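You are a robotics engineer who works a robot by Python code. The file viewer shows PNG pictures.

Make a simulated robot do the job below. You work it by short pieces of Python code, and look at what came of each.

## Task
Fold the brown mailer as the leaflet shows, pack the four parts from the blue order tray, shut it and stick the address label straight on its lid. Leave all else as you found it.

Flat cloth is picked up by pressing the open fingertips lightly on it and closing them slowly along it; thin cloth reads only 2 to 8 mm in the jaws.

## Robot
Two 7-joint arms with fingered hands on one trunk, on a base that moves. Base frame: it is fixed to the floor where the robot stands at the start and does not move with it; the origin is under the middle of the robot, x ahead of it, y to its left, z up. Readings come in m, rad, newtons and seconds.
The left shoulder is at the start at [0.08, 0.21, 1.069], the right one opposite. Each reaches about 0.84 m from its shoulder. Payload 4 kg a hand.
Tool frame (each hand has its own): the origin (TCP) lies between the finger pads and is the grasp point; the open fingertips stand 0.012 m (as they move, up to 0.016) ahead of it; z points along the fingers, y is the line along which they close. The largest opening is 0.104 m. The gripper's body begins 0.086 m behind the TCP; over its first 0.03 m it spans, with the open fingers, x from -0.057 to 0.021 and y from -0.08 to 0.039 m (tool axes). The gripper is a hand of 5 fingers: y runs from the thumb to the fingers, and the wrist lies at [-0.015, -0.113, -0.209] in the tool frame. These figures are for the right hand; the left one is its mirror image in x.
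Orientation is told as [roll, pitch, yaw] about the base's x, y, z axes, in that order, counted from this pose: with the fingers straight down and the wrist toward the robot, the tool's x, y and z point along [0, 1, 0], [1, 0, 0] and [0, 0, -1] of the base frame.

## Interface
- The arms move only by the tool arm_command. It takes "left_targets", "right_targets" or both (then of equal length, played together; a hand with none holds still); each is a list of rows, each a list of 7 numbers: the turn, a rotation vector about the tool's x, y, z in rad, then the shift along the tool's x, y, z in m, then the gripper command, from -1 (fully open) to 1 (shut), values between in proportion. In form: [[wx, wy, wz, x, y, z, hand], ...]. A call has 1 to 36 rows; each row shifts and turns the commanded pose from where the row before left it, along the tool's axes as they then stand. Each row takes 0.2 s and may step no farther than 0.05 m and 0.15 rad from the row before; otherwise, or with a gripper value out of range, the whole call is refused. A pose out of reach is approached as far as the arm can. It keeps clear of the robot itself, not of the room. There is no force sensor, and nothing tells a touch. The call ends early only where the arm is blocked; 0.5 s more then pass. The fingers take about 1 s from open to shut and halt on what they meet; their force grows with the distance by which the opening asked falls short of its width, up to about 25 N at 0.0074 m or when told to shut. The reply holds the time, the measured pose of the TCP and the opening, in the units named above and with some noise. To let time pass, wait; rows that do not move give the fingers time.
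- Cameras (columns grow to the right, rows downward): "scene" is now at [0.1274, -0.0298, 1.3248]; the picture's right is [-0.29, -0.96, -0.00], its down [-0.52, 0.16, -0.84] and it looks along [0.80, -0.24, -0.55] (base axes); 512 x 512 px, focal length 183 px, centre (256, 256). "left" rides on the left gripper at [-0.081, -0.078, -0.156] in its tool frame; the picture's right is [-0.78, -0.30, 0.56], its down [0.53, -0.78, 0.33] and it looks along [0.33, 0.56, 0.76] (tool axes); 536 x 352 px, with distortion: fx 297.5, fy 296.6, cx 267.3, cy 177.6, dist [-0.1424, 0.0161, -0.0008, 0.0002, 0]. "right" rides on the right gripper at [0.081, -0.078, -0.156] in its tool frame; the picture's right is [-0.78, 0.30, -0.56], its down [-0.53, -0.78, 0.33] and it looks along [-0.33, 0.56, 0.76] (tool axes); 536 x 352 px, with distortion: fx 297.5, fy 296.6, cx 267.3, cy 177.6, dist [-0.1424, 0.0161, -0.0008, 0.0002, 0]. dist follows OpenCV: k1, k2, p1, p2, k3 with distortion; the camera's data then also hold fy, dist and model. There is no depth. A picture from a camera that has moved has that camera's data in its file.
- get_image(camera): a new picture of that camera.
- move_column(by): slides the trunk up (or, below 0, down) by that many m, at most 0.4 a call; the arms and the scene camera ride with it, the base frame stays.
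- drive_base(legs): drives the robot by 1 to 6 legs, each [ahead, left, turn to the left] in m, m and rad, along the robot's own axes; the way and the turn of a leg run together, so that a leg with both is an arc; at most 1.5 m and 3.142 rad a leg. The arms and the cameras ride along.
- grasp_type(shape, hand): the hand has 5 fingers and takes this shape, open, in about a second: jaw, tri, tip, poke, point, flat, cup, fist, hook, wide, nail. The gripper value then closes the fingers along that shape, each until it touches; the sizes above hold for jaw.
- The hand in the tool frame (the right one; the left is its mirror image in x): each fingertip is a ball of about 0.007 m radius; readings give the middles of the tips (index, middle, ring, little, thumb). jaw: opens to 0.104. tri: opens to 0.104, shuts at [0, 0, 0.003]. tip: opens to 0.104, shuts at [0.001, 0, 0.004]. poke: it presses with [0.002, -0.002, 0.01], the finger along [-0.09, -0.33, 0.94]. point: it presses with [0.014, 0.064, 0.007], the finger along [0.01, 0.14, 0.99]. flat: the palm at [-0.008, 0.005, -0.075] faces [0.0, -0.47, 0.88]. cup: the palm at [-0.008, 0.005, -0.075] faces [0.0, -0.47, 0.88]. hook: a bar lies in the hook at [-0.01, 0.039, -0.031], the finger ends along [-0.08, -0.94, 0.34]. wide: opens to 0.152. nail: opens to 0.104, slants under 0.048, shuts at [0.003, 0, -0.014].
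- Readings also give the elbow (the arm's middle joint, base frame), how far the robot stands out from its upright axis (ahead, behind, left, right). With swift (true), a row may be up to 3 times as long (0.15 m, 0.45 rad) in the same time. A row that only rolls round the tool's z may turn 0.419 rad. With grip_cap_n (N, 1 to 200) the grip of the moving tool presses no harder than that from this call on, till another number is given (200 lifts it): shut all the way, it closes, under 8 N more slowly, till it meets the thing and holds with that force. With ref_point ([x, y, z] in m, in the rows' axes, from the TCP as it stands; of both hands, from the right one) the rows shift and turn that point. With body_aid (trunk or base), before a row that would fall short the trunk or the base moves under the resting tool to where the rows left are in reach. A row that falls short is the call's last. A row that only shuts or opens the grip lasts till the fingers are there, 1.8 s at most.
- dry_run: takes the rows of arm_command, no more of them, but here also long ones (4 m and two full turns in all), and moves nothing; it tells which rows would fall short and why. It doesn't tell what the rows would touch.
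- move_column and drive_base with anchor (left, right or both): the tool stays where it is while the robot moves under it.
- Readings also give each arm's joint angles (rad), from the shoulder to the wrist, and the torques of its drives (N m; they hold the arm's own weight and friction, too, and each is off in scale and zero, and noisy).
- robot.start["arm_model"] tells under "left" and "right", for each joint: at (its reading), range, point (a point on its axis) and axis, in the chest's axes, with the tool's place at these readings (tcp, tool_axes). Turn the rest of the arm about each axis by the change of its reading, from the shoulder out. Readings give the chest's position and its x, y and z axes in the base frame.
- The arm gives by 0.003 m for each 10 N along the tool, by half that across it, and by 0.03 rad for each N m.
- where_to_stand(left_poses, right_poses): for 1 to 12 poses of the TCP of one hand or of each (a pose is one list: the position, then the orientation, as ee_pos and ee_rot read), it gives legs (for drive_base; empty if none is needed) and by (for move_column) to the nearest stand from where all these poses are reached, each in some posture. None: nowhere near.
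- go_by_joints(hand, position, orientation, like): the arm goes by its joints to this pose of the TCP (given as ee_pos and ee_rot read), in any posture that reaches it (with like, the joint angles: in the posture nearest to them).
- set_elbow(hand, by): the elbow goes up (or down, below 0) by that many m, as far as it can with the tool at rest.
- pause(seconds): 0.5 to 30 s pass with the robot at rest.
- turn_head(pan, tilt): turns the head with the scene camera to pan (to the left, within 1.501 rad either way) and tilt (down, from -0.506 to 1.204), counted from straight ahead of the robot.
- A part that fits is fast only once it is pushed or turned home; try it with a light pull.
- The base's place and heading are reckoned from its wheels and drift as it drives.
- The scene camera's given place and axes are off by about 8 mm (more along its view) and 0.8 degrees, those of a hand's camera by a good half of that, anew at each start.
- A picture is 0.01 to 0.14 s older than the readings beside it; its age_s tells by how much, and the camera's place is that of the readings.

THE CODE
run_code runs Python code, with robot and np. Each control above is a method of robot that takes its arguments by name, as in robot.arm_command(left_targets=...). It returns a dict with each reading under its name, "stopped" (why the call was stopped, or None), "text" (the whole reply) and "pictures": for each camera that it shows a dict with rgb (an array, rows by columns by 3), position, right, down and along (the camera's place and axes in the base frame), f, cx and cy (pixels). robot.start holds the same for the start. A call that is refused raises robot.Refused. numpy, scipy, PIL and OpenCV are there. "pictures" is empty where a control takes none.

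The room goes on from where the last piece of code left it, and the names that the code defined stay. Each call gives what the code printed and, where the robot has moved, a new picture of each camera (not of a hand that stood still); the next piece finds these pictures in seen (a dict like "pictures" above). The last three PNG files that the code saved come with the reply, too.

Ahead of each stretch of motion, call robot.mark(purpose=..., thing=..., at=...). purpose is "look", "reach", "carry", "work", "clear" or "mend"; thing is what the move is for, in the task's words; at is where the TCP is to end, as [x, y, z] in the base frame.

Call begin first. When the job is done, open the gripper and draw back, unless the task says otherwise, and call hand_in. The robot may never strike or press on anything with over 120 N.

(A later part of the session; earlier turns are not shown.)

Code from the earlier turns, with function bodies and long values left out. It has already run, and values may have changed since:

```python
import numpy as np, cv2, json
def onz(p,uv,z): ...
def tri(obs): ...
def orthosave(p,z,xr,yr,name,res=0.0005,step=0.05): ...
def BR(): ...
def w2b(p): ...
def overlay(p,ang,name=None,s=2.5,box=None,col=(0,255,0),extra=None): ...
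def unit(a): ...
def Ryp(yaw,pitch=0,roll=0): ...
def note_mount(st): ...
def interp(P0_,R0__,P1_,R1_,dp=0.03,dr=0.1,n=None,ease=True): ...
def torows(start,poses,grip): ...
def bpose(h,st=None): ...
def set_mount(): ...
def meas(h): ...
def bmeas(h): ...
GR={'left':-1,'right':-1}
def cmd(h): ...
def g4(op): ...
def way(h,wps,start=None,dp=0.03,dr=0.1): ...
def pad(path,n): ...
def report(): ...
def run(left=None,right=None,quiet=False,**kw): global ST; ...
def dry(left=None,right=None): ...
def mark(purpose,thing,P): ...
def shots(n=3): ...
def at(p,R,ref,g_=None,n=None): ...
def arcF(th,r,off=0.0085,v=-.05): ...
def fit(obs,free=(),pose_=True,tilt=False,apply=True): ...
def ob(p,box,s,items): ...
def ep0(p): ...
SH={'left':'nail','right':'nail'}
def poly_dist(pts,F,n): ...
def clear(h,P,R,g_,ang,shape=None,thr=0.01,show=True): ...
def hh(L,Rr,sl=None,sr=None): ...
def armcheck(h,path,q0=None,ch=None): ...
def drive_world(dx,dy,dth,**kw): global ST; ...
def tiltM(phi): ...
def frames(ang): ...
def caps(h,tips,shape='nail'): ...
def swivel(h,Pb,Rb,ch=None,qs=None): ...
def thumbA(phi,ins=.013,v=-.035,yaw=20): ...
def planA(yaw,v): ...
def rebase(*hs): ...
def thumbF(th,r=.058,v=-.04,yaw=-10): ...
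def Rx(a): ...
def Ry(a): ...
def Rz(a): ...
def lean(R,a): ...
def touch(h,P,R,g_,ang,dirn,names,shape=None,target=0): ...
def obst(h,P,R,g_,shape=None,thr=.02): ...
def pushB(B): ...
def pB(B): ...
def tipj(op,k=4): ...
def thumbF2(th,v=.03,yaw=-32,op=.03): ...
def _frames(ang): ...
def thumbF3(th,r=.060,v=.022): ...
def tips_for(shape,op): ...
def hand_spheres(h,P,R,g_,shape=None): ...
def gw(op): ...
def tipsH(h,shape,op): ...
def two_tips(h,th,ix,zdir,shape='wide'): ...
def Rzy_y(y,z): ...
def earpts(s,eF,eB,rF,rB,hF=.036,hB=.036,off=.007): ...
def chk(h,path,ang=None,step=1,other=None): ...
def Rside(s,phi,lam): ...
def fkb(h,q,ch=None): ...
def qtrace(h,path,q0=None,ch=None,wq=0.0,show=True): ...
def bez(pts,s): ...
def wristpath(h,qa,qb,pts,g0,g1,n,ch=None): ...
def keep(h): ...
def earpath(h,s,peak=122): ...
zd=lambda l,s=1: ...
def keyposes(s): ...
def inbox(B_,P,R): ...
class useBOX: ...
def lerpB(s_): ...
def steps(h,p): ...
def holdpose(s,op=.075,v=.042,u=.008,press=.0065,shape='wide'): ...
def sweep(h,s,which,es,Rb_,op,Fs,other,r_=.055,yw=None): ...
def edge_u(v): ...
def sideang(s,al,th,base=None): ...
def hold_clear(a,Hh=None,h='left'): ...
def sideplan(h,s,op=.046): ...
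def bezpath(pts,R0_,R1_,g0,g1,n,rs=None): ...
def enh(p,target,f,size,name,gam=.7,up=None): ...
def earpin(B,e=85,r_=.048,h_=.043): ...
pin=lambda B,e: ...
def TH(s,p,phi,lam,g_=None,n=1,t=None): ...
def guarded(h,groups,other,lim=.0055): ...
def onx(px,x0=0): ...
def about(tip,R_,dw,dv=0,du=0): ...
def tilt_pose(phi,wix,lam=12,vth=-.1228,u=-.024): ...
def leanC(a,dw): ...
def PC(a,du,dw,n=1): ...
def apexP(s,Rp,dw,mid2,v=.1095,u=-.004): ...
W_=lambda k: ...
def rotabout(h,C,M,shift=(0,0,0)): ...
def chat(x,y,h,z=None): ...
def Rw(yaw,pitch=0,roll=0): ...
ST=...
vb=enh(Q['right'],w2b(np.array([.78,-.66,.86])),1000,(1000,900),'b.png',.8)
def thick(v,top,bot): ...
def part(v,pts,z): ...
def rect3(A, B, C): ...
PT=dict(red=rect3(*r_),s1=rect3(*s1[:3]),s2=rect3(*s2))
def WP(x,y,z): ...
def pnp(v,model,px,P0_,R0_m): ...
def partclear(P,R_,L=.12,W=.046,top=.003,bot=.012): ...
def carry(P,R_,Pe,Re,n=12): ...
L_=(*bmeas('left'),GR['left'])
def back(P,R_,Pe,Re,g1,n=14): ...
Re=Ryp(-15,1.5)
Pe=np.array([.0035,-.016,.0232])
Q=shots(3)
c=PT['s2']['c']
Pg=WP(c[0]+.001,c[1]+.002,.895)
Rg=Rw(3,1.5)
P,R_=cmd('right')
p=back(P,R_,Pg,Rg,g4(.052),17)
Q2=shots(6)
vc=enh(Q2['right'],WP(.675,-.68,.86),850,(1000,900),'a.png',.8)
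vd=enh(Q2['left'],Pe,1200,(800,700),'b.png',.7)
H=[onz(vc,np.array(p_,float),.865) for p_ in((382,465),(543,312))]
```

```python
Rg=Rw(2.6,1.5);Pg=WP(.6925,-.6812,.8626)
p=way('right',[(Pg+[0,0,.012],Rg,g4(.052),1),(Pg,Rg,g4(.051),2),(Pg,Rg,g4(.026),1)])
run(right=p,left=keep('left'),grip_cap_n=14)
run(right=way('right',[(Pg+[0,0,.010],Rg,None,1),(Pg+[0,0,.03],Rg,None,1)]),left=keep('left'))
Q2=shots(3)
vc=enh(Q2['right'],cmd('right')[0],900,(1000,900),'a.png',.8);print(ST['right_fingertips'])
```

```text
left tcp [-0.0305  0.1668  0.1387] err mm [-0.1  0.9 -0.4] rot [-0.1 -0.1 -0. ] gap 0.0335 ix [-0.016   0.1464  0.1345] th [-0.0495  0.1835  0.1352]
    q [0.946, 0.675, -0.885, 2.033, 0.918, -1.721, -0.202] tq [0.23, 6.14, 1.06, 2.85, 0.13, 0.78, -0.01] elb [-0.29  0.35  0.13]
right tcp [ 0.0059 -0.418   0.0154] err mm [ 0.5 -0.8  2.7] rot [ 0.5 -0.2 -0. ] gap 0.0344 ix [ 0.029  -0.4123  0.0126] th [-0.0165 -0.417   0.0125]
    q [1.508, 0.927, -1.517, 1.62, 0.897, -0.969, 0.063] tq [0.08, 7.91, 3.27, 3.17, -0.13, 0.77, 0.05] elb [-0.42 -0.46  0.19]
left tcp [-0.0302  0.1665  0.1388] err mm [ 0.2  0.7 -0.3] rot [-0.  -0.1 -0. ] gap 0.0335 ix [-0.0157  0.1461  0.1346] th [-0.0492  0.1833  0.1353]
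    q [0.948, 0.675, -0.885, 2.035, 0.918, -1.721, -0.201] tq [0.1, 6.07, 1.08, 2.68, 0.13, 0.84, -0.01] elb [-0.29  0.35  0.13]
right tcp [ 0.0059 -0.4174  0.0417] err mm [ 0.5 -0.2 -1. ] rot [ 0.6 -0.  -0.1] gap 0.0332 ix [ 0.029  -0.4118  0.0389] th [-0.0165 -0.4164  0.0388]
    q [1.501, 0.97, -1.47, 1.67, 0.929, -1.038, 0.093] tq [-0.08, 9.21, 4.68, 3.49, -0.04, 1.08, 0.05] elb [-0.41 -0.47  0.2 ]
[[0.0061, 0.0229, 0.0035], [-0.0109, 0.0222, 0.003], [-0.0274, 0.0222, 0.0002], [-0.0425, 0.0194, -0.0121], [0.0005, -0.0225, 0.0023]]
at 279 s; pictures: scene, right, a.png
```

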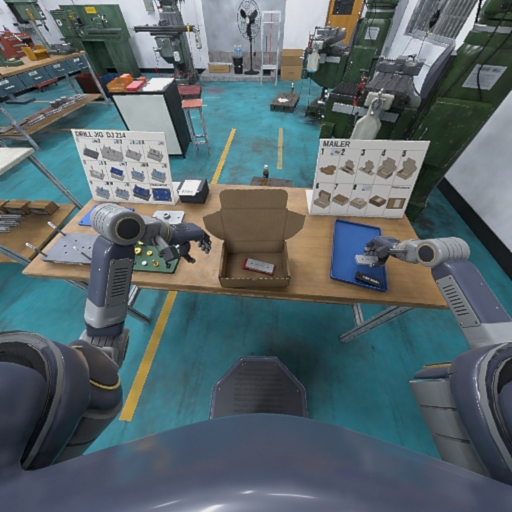

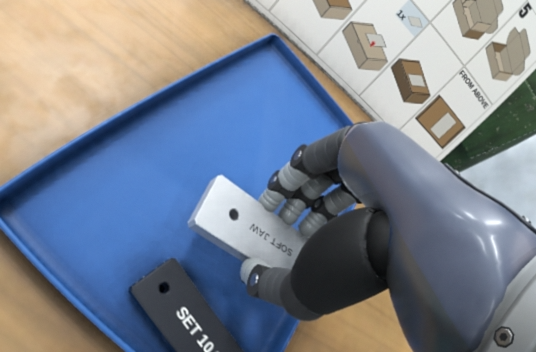

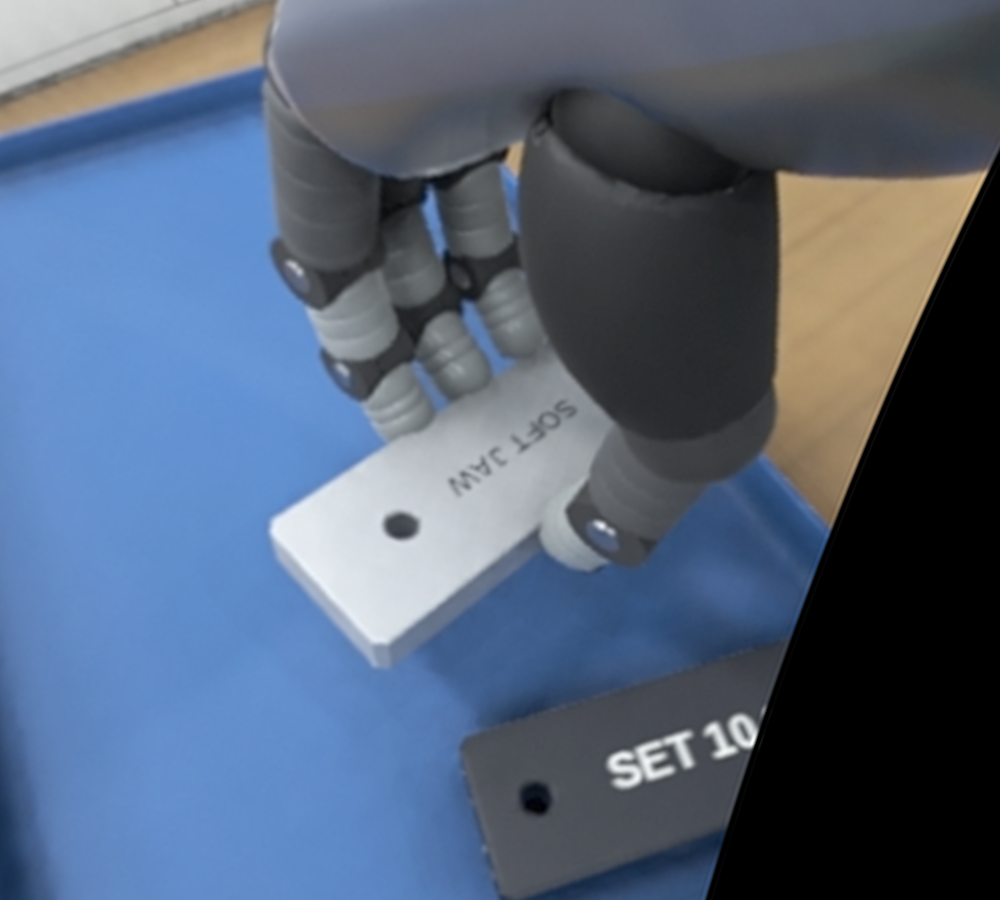

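```python
P,R_=cmd('right');Re=Ryp(-16.5,1.5);Pe=np.array([.002,-.0155,.0345])
p=carry(P,R_,Pe,Re,16)+way('right',[(Pe+[0,0,.010],Re,None,1),(Pe,Re,None,2)],start=(Pe+[0,0,.03],Re,GR['right']))
print(steps('right',p),min(hh(L_,q_) for q_ in p),[partclear(*q_[:2],.1,.036,0,.012) for q_ in p[:-3]])
mark('carry','second silver part from the blue order tray',Pe)
run(right=p,left=keep('left'))
Q=shots(3)
vd=enh(Q['left'],Pe,1500,(1000,900),'b.png',.7)
```

```text
(np.float64(0.037), np.float64(0.022)) 31 [{}, {}, {}, {}, {}, {}, {}, {}, {}, {}, {}, {}, {}, {}, {}, {}]
left tcp [-0.0308  0.1673  0.1387] err mm [-0.4  1.4 -0.5] rot [-0.1 -0.1  0. ] gap 0.0335 ix [-0.0163  0.1469  0.1344] th [-0.0498  0.1841  0.1352]
    q [0.942, 0.679, -0.883, 2.033, 0.92, -1.721, -0.199] tq [-0.14, 6.43, 1.29, 2.78, 0.17, 0.82, 0.05] elb [-0.28  0.35  0.13]
right tcp [ 0.0025 -0.0151  0.0409] err mm [0.5 0.4 6.4] rot [ 0.5 -0.8  0.2] gap 0.0303 ix [ 0.0218 -0.0156  0.0379] th [-0.0178 -0.0098  0.0375]
    q [0.183, 0.99, -1.494, 1.66, 0.305, -1.709, 1.581] tq [0.5, 7.63, 1.43, 1.12, 0.15, -0.04, 0.03] elb [-0.16 -0.29  0.2 ]
at 284 s; pictures: scene, right, b.png
```

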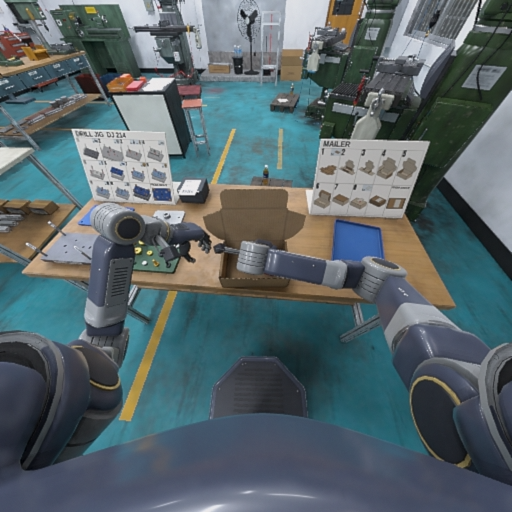

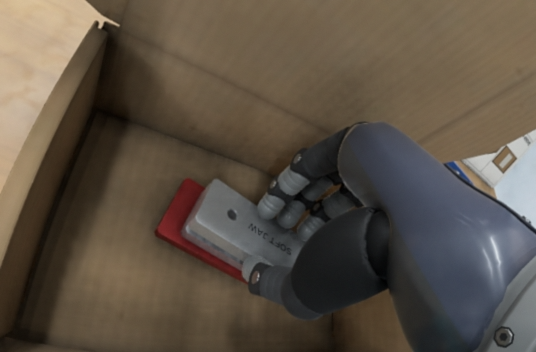

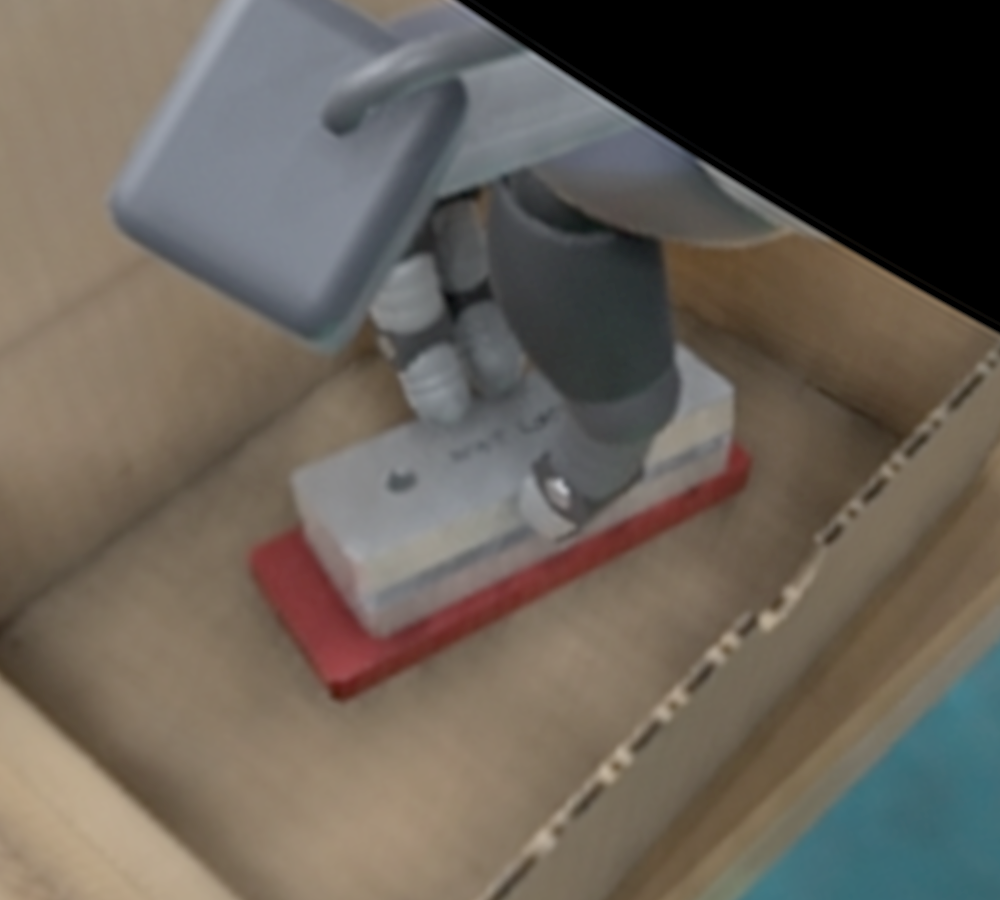

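```python
mark('clear','second silver part in the mailer',Pe+[0,0,.03])
run(right=[(Pe+[0,0,.004],Re,GR['right']),(Pe+[0,0,.004],Re,g4(.052))],left=keep('left'),quiet=True)
# black block: left end corners, axis -25.3 deg
a_=np.radians(-25.3);ax=np.array([np.sin(a_),-np.cos(a_)]);cL=np.array([.6445,-.635]);c=cL+ax*.034;print(c)
Pg=WP(c[0]+.004,c[1]+.002,.892);Rg=Rw(-25.3,1.5)
P,R_=cmd('right');p=back(P,R_,Pg,Rg,g4(.044),17);print(steps('right',p));armcheck('right',p)
mark('reach','black part in the blue order tray',Pg)
run(right=p,left=keep('left'))
Q2=shots(6)
vc=enh(Q2['right'],WP(.625,-.665,.86),950,(1000,900),'a.png',.7)
vd=enh(Q2['left'],Pe,1400,(800,700),'b.png',.7)
orthosave(Q2['right'],.863,(.55,.70),(-.77,-.56),'c.png',.0002,.02)
```

```text
[ 0.62996983 -0.66573881]
(np.float64(0.036), np.float64(0.017))
right ik err 0.0000 margin 0.28 elbow w 0.232 end q [ 1.54  1.26 -1.88  1.98  0.54 -1.1   1.18]
left tcp [-0.0309  0.167   0.1385] err mm [-0.5  1.1 -0.6] rot [-0. -0. -0.] gap 0.0335 ix [-0.0165  0.1466  0.1343] th [-0.0499  0.1838  0.1351]
    q [0.948, 0.677, -0.883, 2.035, 0.922, -1.723, -0.199] tq [0.3, 5.82, 1.02, 3.21, 0.12, 0.74, -0.04] elb [-0.29  0.35  0.13]
right tcp [-0.0538 -0.3971  0.0431] err mm [-1.9 -1.1  1. ] rot [ 0.1  0.1 -0.1] gap 0.0442 ix [-0.026  -0.4054  0.0396] th [-0.0799 -0.3819  0.04  ]
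    q [1.62, 0.916, -1.669, 1.984, 0.442, -1.281, 0.841] tq [-0.23, 7.07, 3.5, 3.67, -0.7, 0.53, 0.09] elb [-0.44 -0.46  0.19]
at 290 s; pictures: scene, right, a.png, b.png, c.png
```

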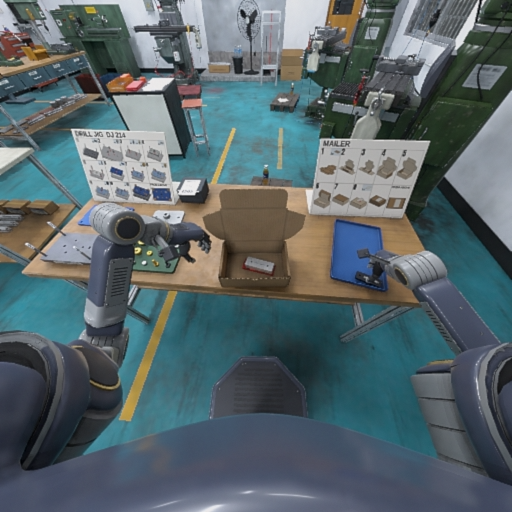

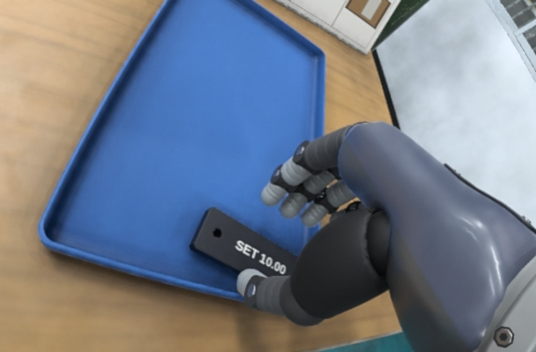

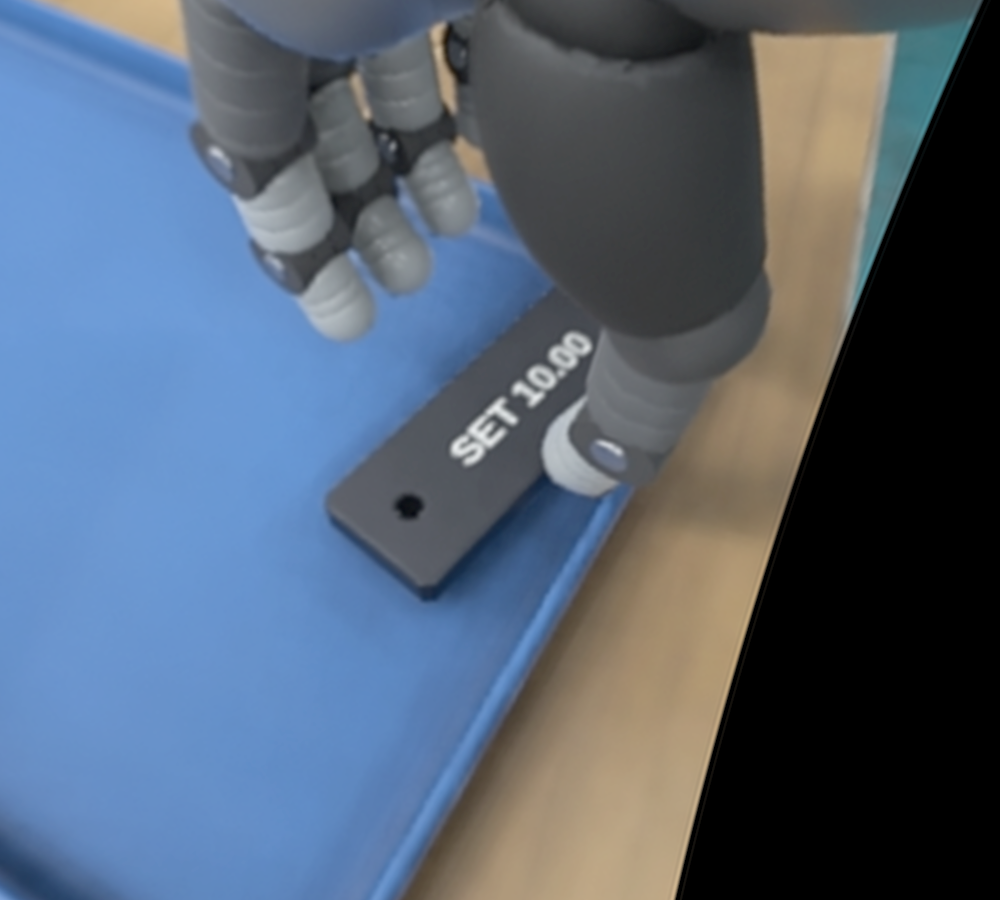

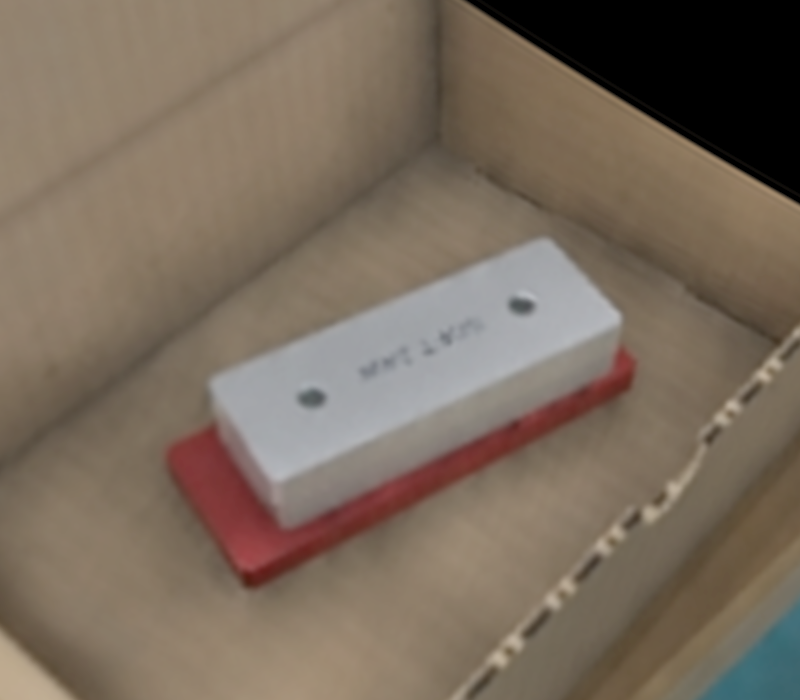

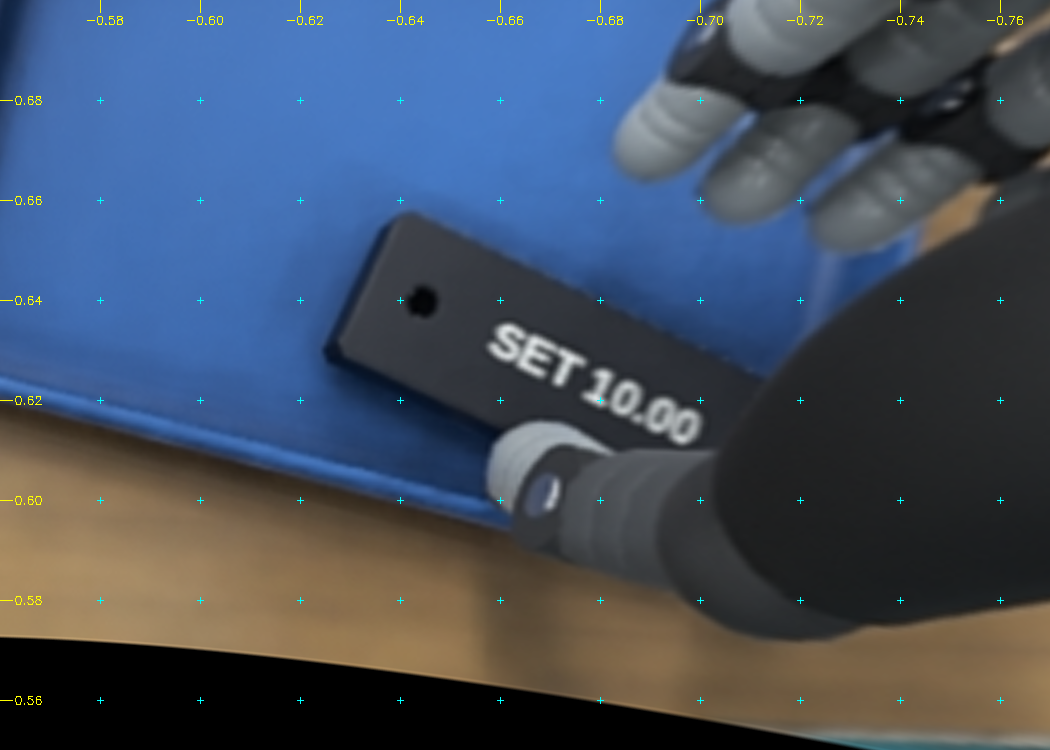

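```python
ST=robot.grasp_type(shape='tri',hand='right');SH['right']='tri';GR['right']=-1
print(ST['right_fingertips'])
Rg=Rw(-25.3,.8);thW=np.array([.6105,-.6518]);dy_=np.array([.904,-.427])
Pg=WP(*(thW+.028*dy_),.8622)
P,R_=cmd('right');e=bmeas('right')[0]-P;e[2]=0;Pg=Pg-e*.5
run(right=way('right',[(Pg+[0,0,.022],Rg,g4(.042),2),(Pg+[0,0,.016],Rg,g4(.042),1)]),left=keep('left'))
print(ST['right_fingertips']);Pw,Rw_=meas('right');print('thumb',Pw+Rw_@np.array(ST['right_fingertips'][4]))
Q2=shots(4)
vc=enh(Q2['right'],WP(.615,-.655,.86),1300,(1000,900),'a.png',.7)
```

```text
[[0.0074, 0.0571, 0.0026], [-0.0085, 0.0577, 0.0038], [-0.0248, -0.0075, -0.0527], [-0.0361, -0.0096, -0.0574], [0.0001, -0.0583, 0.002]]
left tcp [-0.031   0.167   0.1386] err mm [-0.6  1.1 -0.5] rot [-0. -0. -0.] gap 0.0335 ix [-0.0166  0.1466  0.1344] th [-0.05    0.1838  0.1352]
    q [0.946, 0.677, -0.883, 2.035, 0.922, -1.723, -0.201] tq [0.3, 6.17, 1.23, 2.46, 0.12, 0.82, 0.0] elb [-0.29  0.35  0.13]
right tcp [-0.0494 -0.3967  0.029 ] err mm [-0.4 -1.1  0.7] rot [ 0.3  0.1 -0.1] gap 0.0473 ix [-0.0193 -0.4021  0.0256] th [-0.0782 -0.3806  0.0257]
    q [1.614, 0.895, -1.689, 1.951, 0.424, -1.258, 0.84] tq [-0.06, 7.8, 3.9, 3.44, -0.51, 0.47, 0.06] elb [-0.44 -0.45  0.18]
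[[0.0099, 0.0289, 0.0037], [-0.0089, 0.0297, 0.0045], [-0.0248, -0.0069, -0.0554], [-0.036, -0.008, -0.0618], [0.0001, -0.033, 0.0029]]
thumb [ 0.60674035 -0.65002516  0.87565096]
at 293 s; pictures: scene, right, a.png
```

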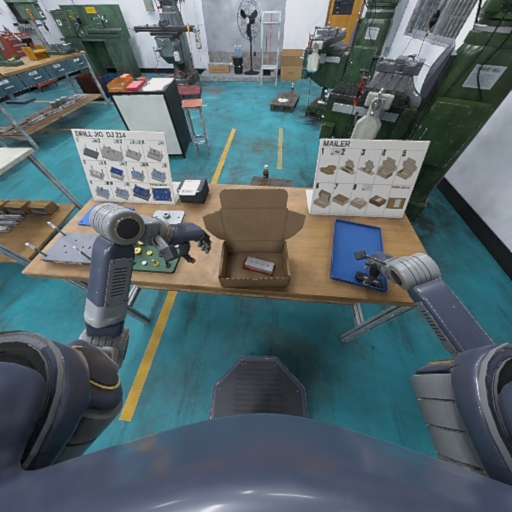

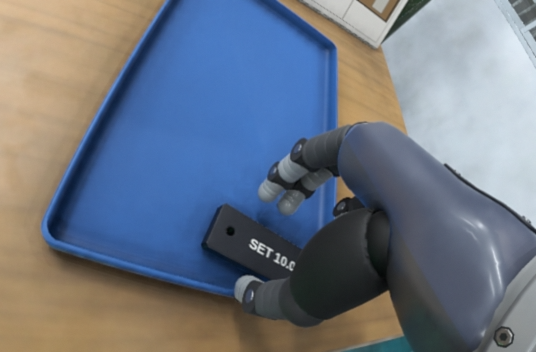

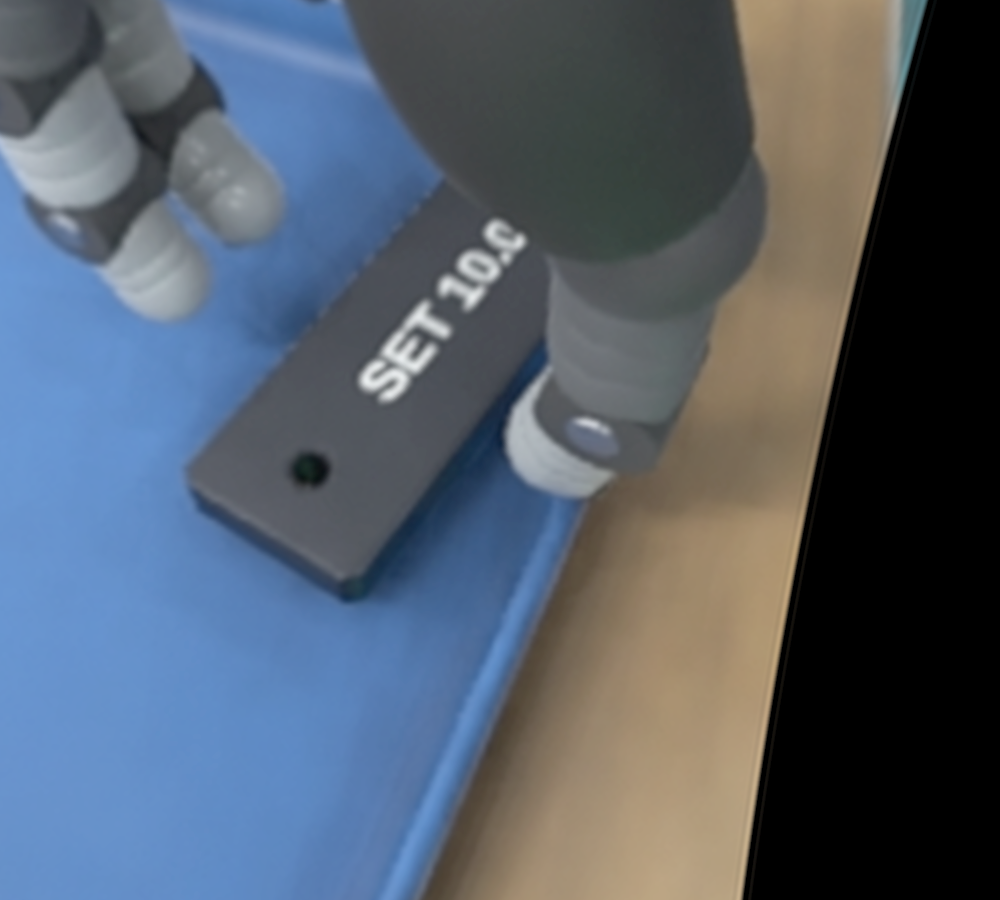

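```python
r=robot.get_image(camera='right');print([k for k in r.keys()][:30])
if 'right_fingertips' in r: ST=r
Pw,Rw_=meas('right');t=np.array(ST['right_fingertips']);print(ST['right_finger_gap'],t[4],'thumb',Pw+Rw_@t[4])
Q2=shots(4)
vc=enh(Q2['right'],WP(.615,-.655,.86),1300,(1000,900),'a.png',.7)
th=Pw+Rw_@t[4]
overlay(vc,None,'a.png',1,extra=[w2b(th),WP(th[0],th[1],.863),WP(.6105,-.6518,.863),WP(.6173,-.655,.863),WP(.6015,-.6518,.865)])
```

```text
['stopped', 'text', 'taken', 'pictures']
0.0473 [ 0.0001 -0.033   0.0029] thumb [ 0.60674035 -0.65002516  0.87565096]
at 293 s; pictures: a.png
```

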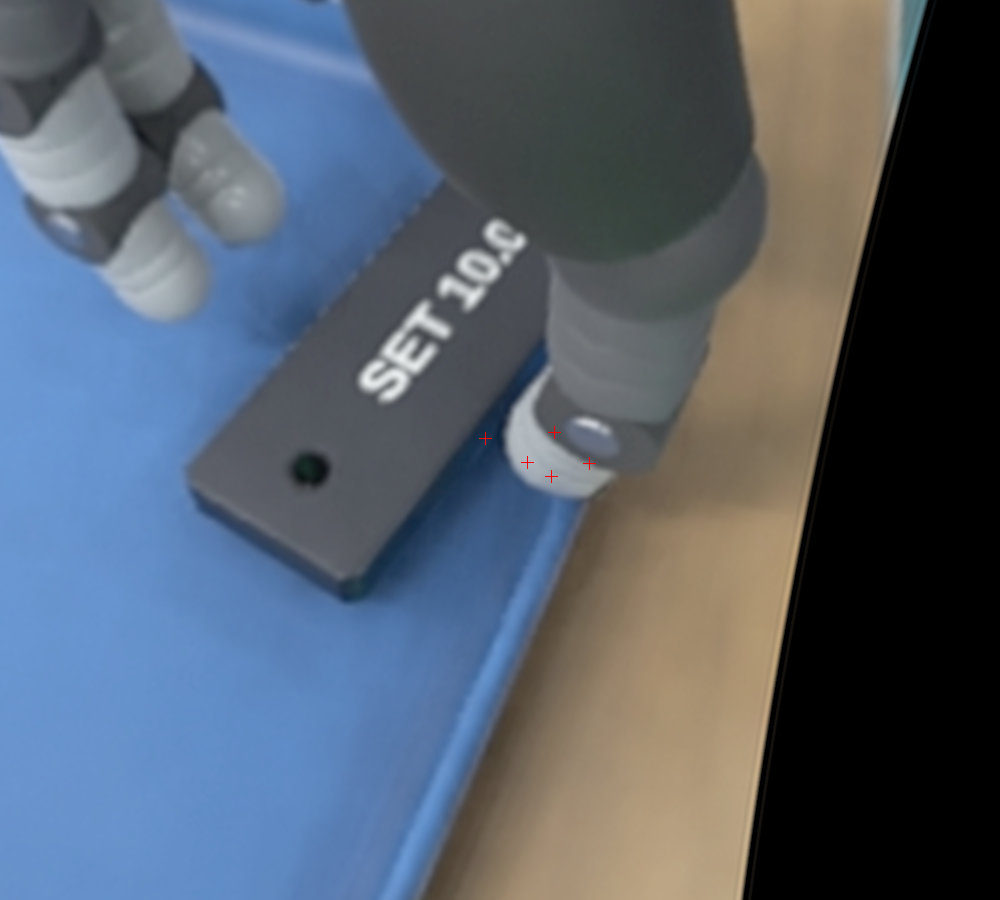

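```python
Pg=Pg+BR().T@np.r_[.0052*dy_,-.0008]
run(right=way('right',[(Pg+[0,0,.010],Rg,None,1),(Pg,Rg,None,2)]),left=keep('left'))
Pw,Rw_=meas('right');t=np.array(ST['right_fingertips']);print(ST['right_finger_gap'],t[4],'thumb',Pw+Rw_@t[4])
Q2=shots(4)
vc=enh(Q2['right'],WP(.615,-.655,.86),1300,(1000,900),'a.png',.7)
```

```text
left tcp [-0.0306  0.1666  0.1386] err mm [-0.1  0.7 -0.5] rot [-0.1 -0.  -0.1] gap 0.0335 ix [-0.0161  0.1462  0.1343] th [-0.0495  0.1834  0.1351]
    q [0.942, 0.675, -0.887, 2.032, 0.916, -1.719, -0.199] tq [0.25, 6.12, 0.88, 3.22, 0.15, 0.78, -0.02] elb [-0.29  0.35  0.13]
right tcp [-0.0421 -0.3996  0.0229] err mm [ 2.4 -1.4 11.4] rot [ 0.1  0.1 -0.1] gap 0.0412 ix [-0.0134 -0.4055  0.0191] th [-0.0648 -0.3873  0.0198]
    q [1.597, 0.895, -1.693, 1.906, 0.422, -1.222, 0.84] tq [-0.06, 4.35, -2.93, -0.77, 1.25, -1.29, -0.19] elb [-0.43 -0.45  0.18]
0.0412 [-0.0003 -0.0259  0.0028] thumb [ 0.62048154 -0.65585129  0.86968864]
at 294 s; pictures: scene, right, a.png
```

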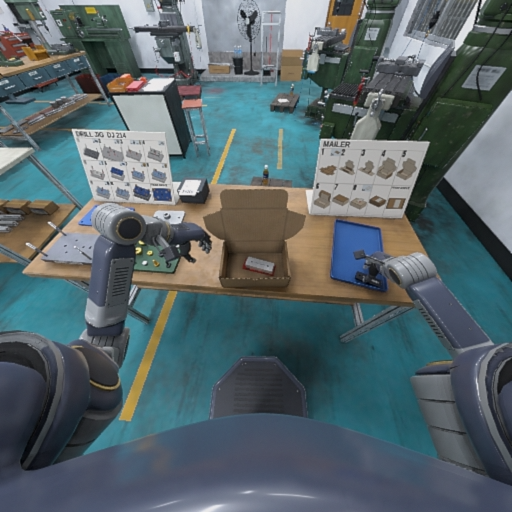

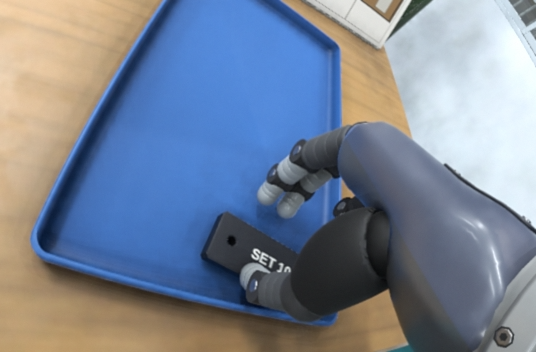

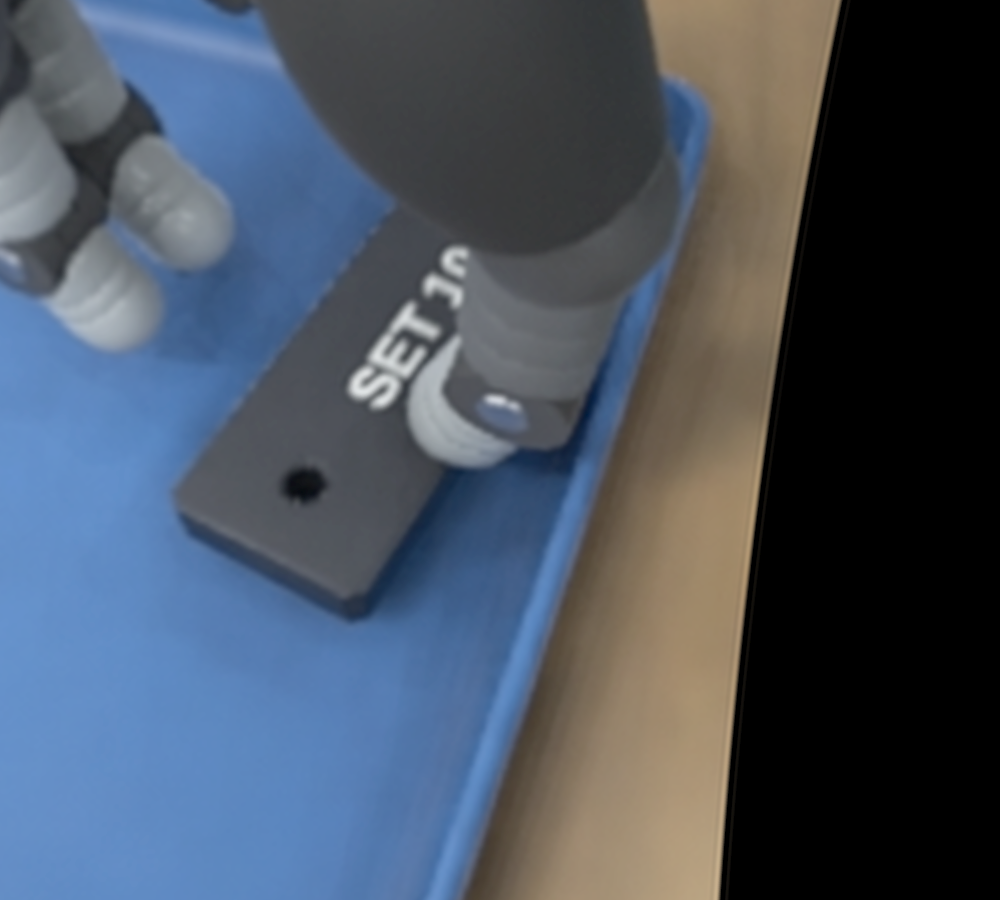

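```python
E=part(vc,[(360,596),(444,470),(172,497),(390,215)],.863)
Rm=part(vc,[(430,890),(510,650),(576,462),(628,300)],.866)
n_=unit(np.array([-(E[1]-E[0])[1],(E[1]-E[0])[0]]));print(n_,np.degrees(np.arctan2((E[3]-E[2])[0],-(E[3]-E[2])[1])))
axx=unit(E[3]-E[2]);nn=np.array([-axx[1],axx[0]])
rd=unit(Rm[2]-Rm[0]);rn=np.array([-rd[1],rd[0]])
for s_ in(.02,.03,.04): q_=E[0]+axx*s_;print(s_,q_,(q_-Rm[0])@rn)
th=Pw+Rw_@t[4];print('thumb s',(th[:2]-E[0])@axx,'n',(th[:2]-E[0])@nn,'rim',(th[:2]-Rm[0])@rn)
```

```text
[[0.6322, -0.6294], [0.6226, -0.6495], [0.6603, -0.6426], [0.6353, -0.6956]]
[[0.6191, -0.5913], [0.6115, -0.6218], [0.604, -0.6503], [0.5972, -0.6789]]
[ 0.90258926 -0.43050276] -25.30640295615018
0.02 [ 0.62364856 -0.64743671] 0.018302130733962273
0.03 [ 0.61937397 -0.65647706] 0.016394964248998313
0.04 [ 0.61509938 -0.66551741] 0.014487797764034435
thumb s 0.028960839962133705 n 0.0007337896669863035 rim 0.01731347042123969
at 294 s; pictures: none, as the robot has not moved
```

```python
mark('mend','black part in the blue order tray',Pg)
Pg=Pg+BR().T@np.r_[-.0045*nn,0]
run(right=way('right',[(cmd('right')[0]+[0,0,.013],Rg,None,1),(Pg+[0,0,.014],Rg,None,1)]),left=keep('left'))
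Pw,Rw_=meas('right');t=np.array(ST['right_fingertips']);th=Pw+Rw_@t[4];print(t,'thumb s',(th[:2]-E[0])@axx,'n',(th[:2]-E[0])@nn,'rim',(th[:2]-Rm[0])@rn,th[2])
```

```text
left tcp [-0.0305  0.1668  0.1388] err mm [-0.   0.9 -0.3] rot [-0. -0. -0.] gap 0.0335 ix [-0.016   0.1463  0.1346] th [-0.0494  0.1835  0.1354]
    q [0.946, 0.675, -0.885, 2.033, 0.918, -1.721, -0.202] tq [0.5, 5.65, 1.02, 2.99, 0.23, 0.81, -0.06] elb [-0.28  0.35  0.13]
right tcp [-0.0501 -0.3982  0.0262] err mm [-1.6 -2.2  0.7] rot [ 0.1  0.1 -0. ] gap 0.0416 ix [-0.0214 -0.4041  0.0224] th [-0.075  -0.3843  0.0233]
    q [1.621, 0.894, -1.702, 1.941, 0.417, -1.241, 0.841] tq [-0.24, 7.55, 3.48, 3.39, -0.61, 0.59, 0.09] elb [-0.44 -0.45  0.19]
[[ 0.0087  0.0279  0.0041]
 [-0.0089  0.0285  0.0041]
 [-0.0248 -0.0069 -0.0554]
 [-0.036  -0.008  -0.0618]
 [ 0.     -0.0286  0.0026]] thumb s 0.03128471367777465 n -0.009629759117804483 rim 0.006696941827241468 0.8731541869093371
at 296 s; pictures: scene, right
```

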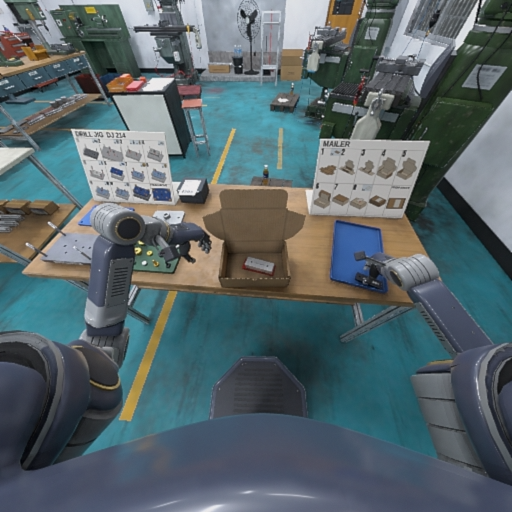

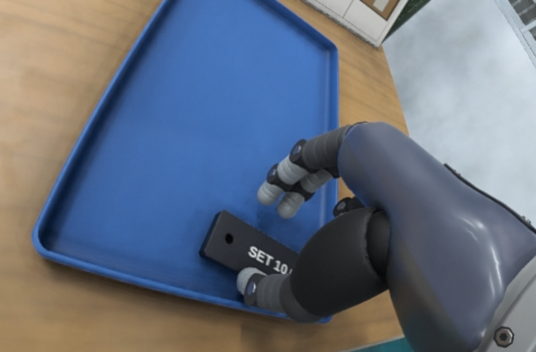

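```python
Pg=Pg+BR().T@np.r_[.0013*nn,0]
run(right=way('right',[(Pg+[0,0,.007],Rg,None,1),(Pg,Rg,None,2)]),left=keep('left'))
Pw,Rw_=meas('right');t=np.array(ST['right_fingertips']);th=Pw+Rw_@t[4];print(t[4],'thumb s',(th[:2]-E[0])@axx,'n',(th[:2]-E[0])@nn,'rim',(th[:2]-Rm[0])@rn,th[2])
Q2=shots(4)
vc=enh(Q2['right'],WP(.62,-.655,.86),1300,(1000,900),'a.png',.7)
```

```text
left tcp [-0.0303  0.1666  0.1383] err mm [ 0.1  0.7 -0.8] rot [-0.1 -0.1 -0.1] gap 0.0335 ix [-0.0159  0.1461  0.1341] th [-0.0493  0.1833  0.1348]
    q [0.946, 0.674, -0.885, 2.033, 0.918, -1.721, -0.202] tq [0.79, 5.49, 1.0, 2.83, 0.06, 0.84, -0.08] elb [-0.28  0.35  0.13]
right tcp [-0.0486 -0.3968  0.0149] err mm [-1.3 -0.1  3.4] rot [0.3 0.2 0.1] gap 0.0424 ix [-0.02   -0.4026  0.0111] th [-0.0751 -0.3823  0.0113]
    q [1.625, 0.874, -1.723, 1.913, 0.398, -1.211, 0.836] tq [-0.17, 6.88, 2.06, 1.87, -0.22, 0.09, -0.05] elb [-0.44 -0.45  0.18]
[-0.0002 -0.0302  0.0034] thumb s 0.029598977018108735 n -0.010661100689739354 rim 0.006006028442429307 0.8611974831159268
at 297 s; pictures: scene, right, a.png
```

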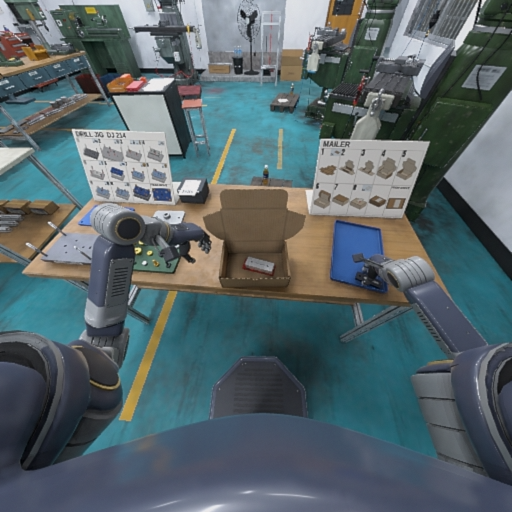

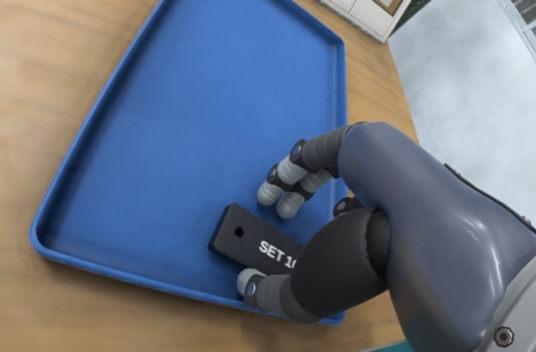

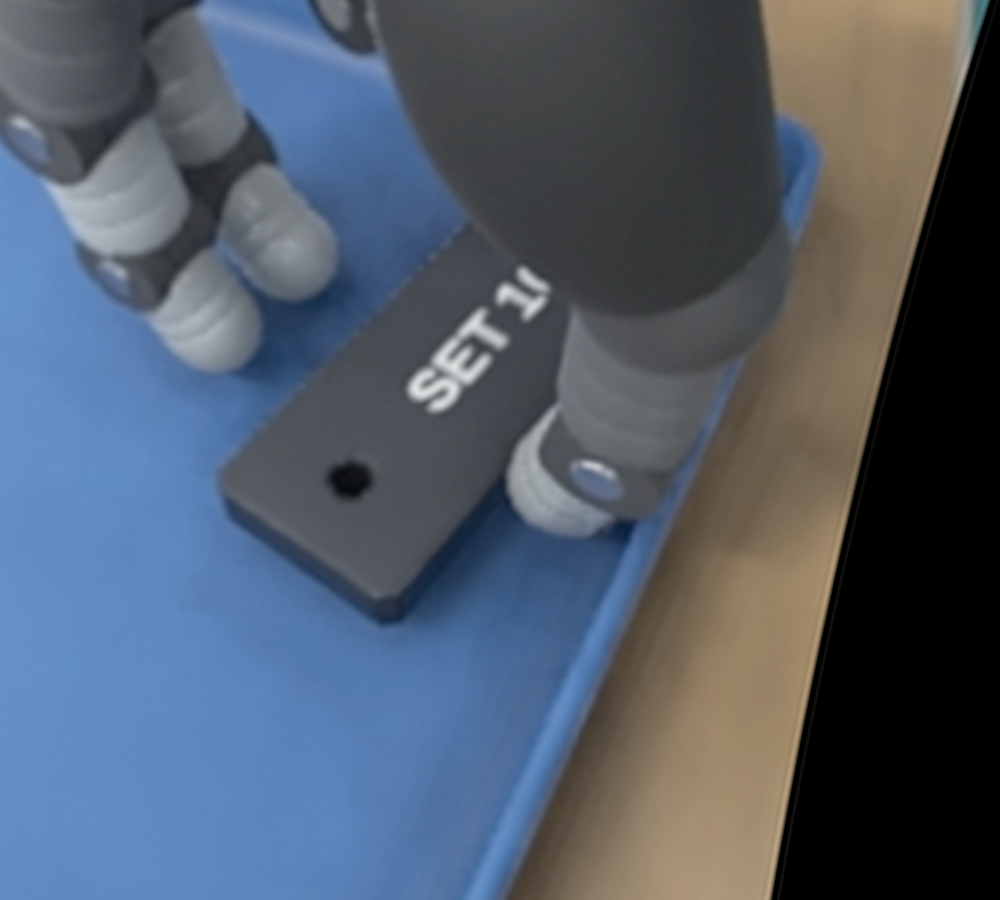

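```python
mark('carry','black part from the blue order tray',np.array([.002,-.012,.047]))
run(right=[(Pg,Rg,g4(.022))],left=keep('left'),grip_cap_n=14);print(ST['right_fingertips'])
d_=BR().T@np.r_[nn,0]
run(right=[(Pg+[0,0,.008]+.001*d_,Rg,GR['right']),(Pg+[0,0,.02]+.004*d_,Rg,GR['right'])],left=keep('left'))
Q2=shots(3)
vc=enh(Q2['right'],cmd('right')[0],1200,(1000,900),'a.png',.7);print(ST['right_fingertips'])
```

```text
left tcp [-0.0304  0.1667  0.1381] err mm [ 0.1  0.8 -1. ] rot [-0.1 -0.1 -0.1] gap 0.0335 ix [-0.0159  0.1463  0.1339] th [-0.0493  0.1835  0.1346]
    q [0.948, 0.674, -0.885, 2.033, 0.918, -1.721, -0.204] tq [0.23, 5.91, 0.99, 3.03, 0.14, 0.78, 0.01] elb [-0.28  0.35  0.13]
right tcp [-0.0476 -0.3971  0.0151] err mm [-0.2 -0.5  3.6] rot [ 0.3  0.1 -0. ] gap 0.0279 ix [-0.0277 -0.3971  0.011 ] th [-0.0696 -0.385   0.0122]
    q [1.625, 0.874, -1.723, 1.911, 0.396, -1.21, 0.836] tq [0.2, 6.49, 1.73, 2.36, -0.47, 0.26, 0.03] elb [-0.44 -0.45  0.18]
[[0.0096, 0.0173, 0.0043], [-0.0091, 0.0162, 0.0037], [-0.024, -0.0086, -0.0619], [-0.0353, -0.0076, -0.0668], [-0.0001, -0.0252, 0.0027]]
left tcp [-0.0311  0.1669  0.1391] err mm [-0.7  1.1 -0. ] rot [ 0.  -0.1 -0.1] gap 0.0335 ix [-0.0167  0.1465  0.1348] th [-0.0501  0.1837  0.1356]
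    q [0.948, 0.674, -0.885, 2.035, 0.918, -1.723, -0.202] tq [0.02, 5.73, 0.76, 2.75, 0.15, 0.83, -0.01] elb [-0.28  0.35  0.13]
right tcp [-0.0441 -0.4004  0.0312] err mm [-0.3 -1.8 -0.3] rot [ 0.2  0.2 -0.1] gap 0.0275 ix [-0.0243 -0.4004  0.0271] th [-0.0653 -0.3883  0.0272]
    q [1.597, 0.901, -1.667, 1.932, 0.436, -1.257, 0.829] tq [0.27, 7.98, 3.98, 3.86, -0.74, 0.69, 0.08] elb [-0.43 -0.46  0.19]
[[0.0096, 0.0173, 0.0043], [-0.0088, 0.0157, 0.0021], [-0.025, -0.0046, -0.0646], [-0.0375, -0.0066, -0.0693], [0.0002, -0.0244, 0.0037]]
at 300 s; pictures: scene, right, a.png
```

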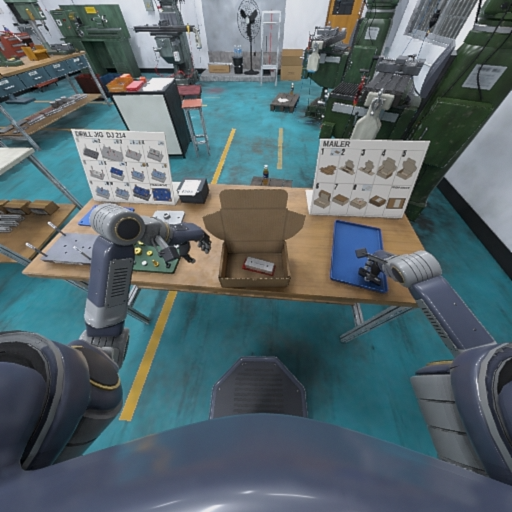

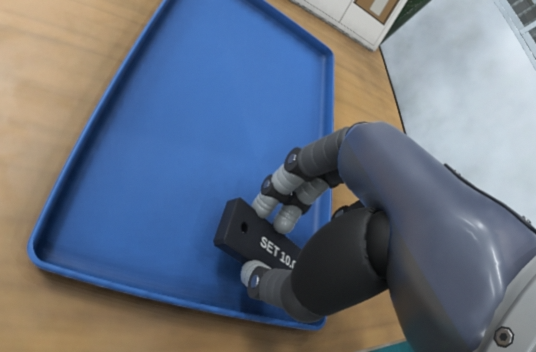

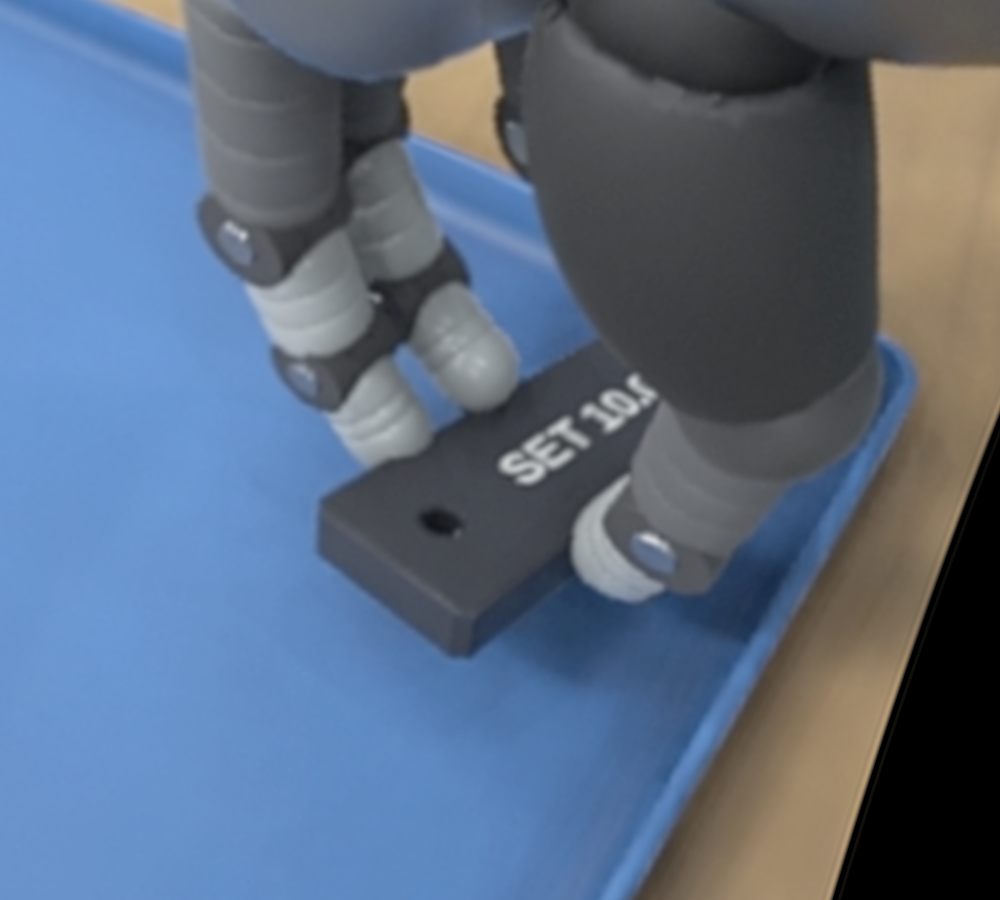

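```python
a_b=BR().T@np.r_[axx,0]
Ps=Pg+.028*d_-.012*a_b+[0,0,.003]
mark('mend','black part in the blue order tray',Ps)
run(right=way('right',[(Ps+[0,0,.003],Rg,None,3),(Ps,Rg,None,1),(Ps,Rg,g4(.05),1),(Ps+.012*a_b+[0,0,.022],Rg,g4(.06),2)]),left=keep('left'),quiet=True)
ST=robot.grasp_type(shape='nail',hand='right');SH['right']='nail';GR['right']=-1
print(ST['right_fingertips']);report()
Q2=shots(4)
vc=enh(Q2['right'],WP(.655,-.675,.86),1100,(1000,900),'a.png',.7)
```

```text
[[0.0004, 0.0557, 0.0036], [-0.0086, -0.0036, -0.0446], [-0.0243, -0.006, -0.0555], [-0.036, -0.0091, -0.0621], [-0.0007, -0.0586, 0.0023]]
left tcp [-0.0313  0.167   0.139 ] err mm [-0.9  1.2 -0.2] rot [ 0.  -0.1 -0.1] gap 0.0335 ix [-0.0169  0.1466  0.1347] th [-0.0503  0.1838  0.1355]
    q [0.949, 0.67, -0.887, 2.035, 0.916, -1.721, -0.206] tq [0.32, 6.17, 1.07, 2.94, 0.13, 0.77, -0.01] elb [-0.29  0.35  0.13]
right tcp [-0.0248 -0.4101  0.0357] err mm [-2.   0.1 -0.8] rot [ 0.2  0.  -0.1] gap 0.0999 ix [ 0.0241 -0.4368  0.0328] th [-0.0763 -0.3822  0.0327]
    q [1.518, 0.937, -1.607, 1.854, 0.482, -1.239, 0.822] tq [0.17, 8.28, 3.8, 3.66, -0.58, 0.56, 0.08] elb [-0.42 -0.46  0.2 ]
at 303 s; pictures: scene, right, a.png
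```

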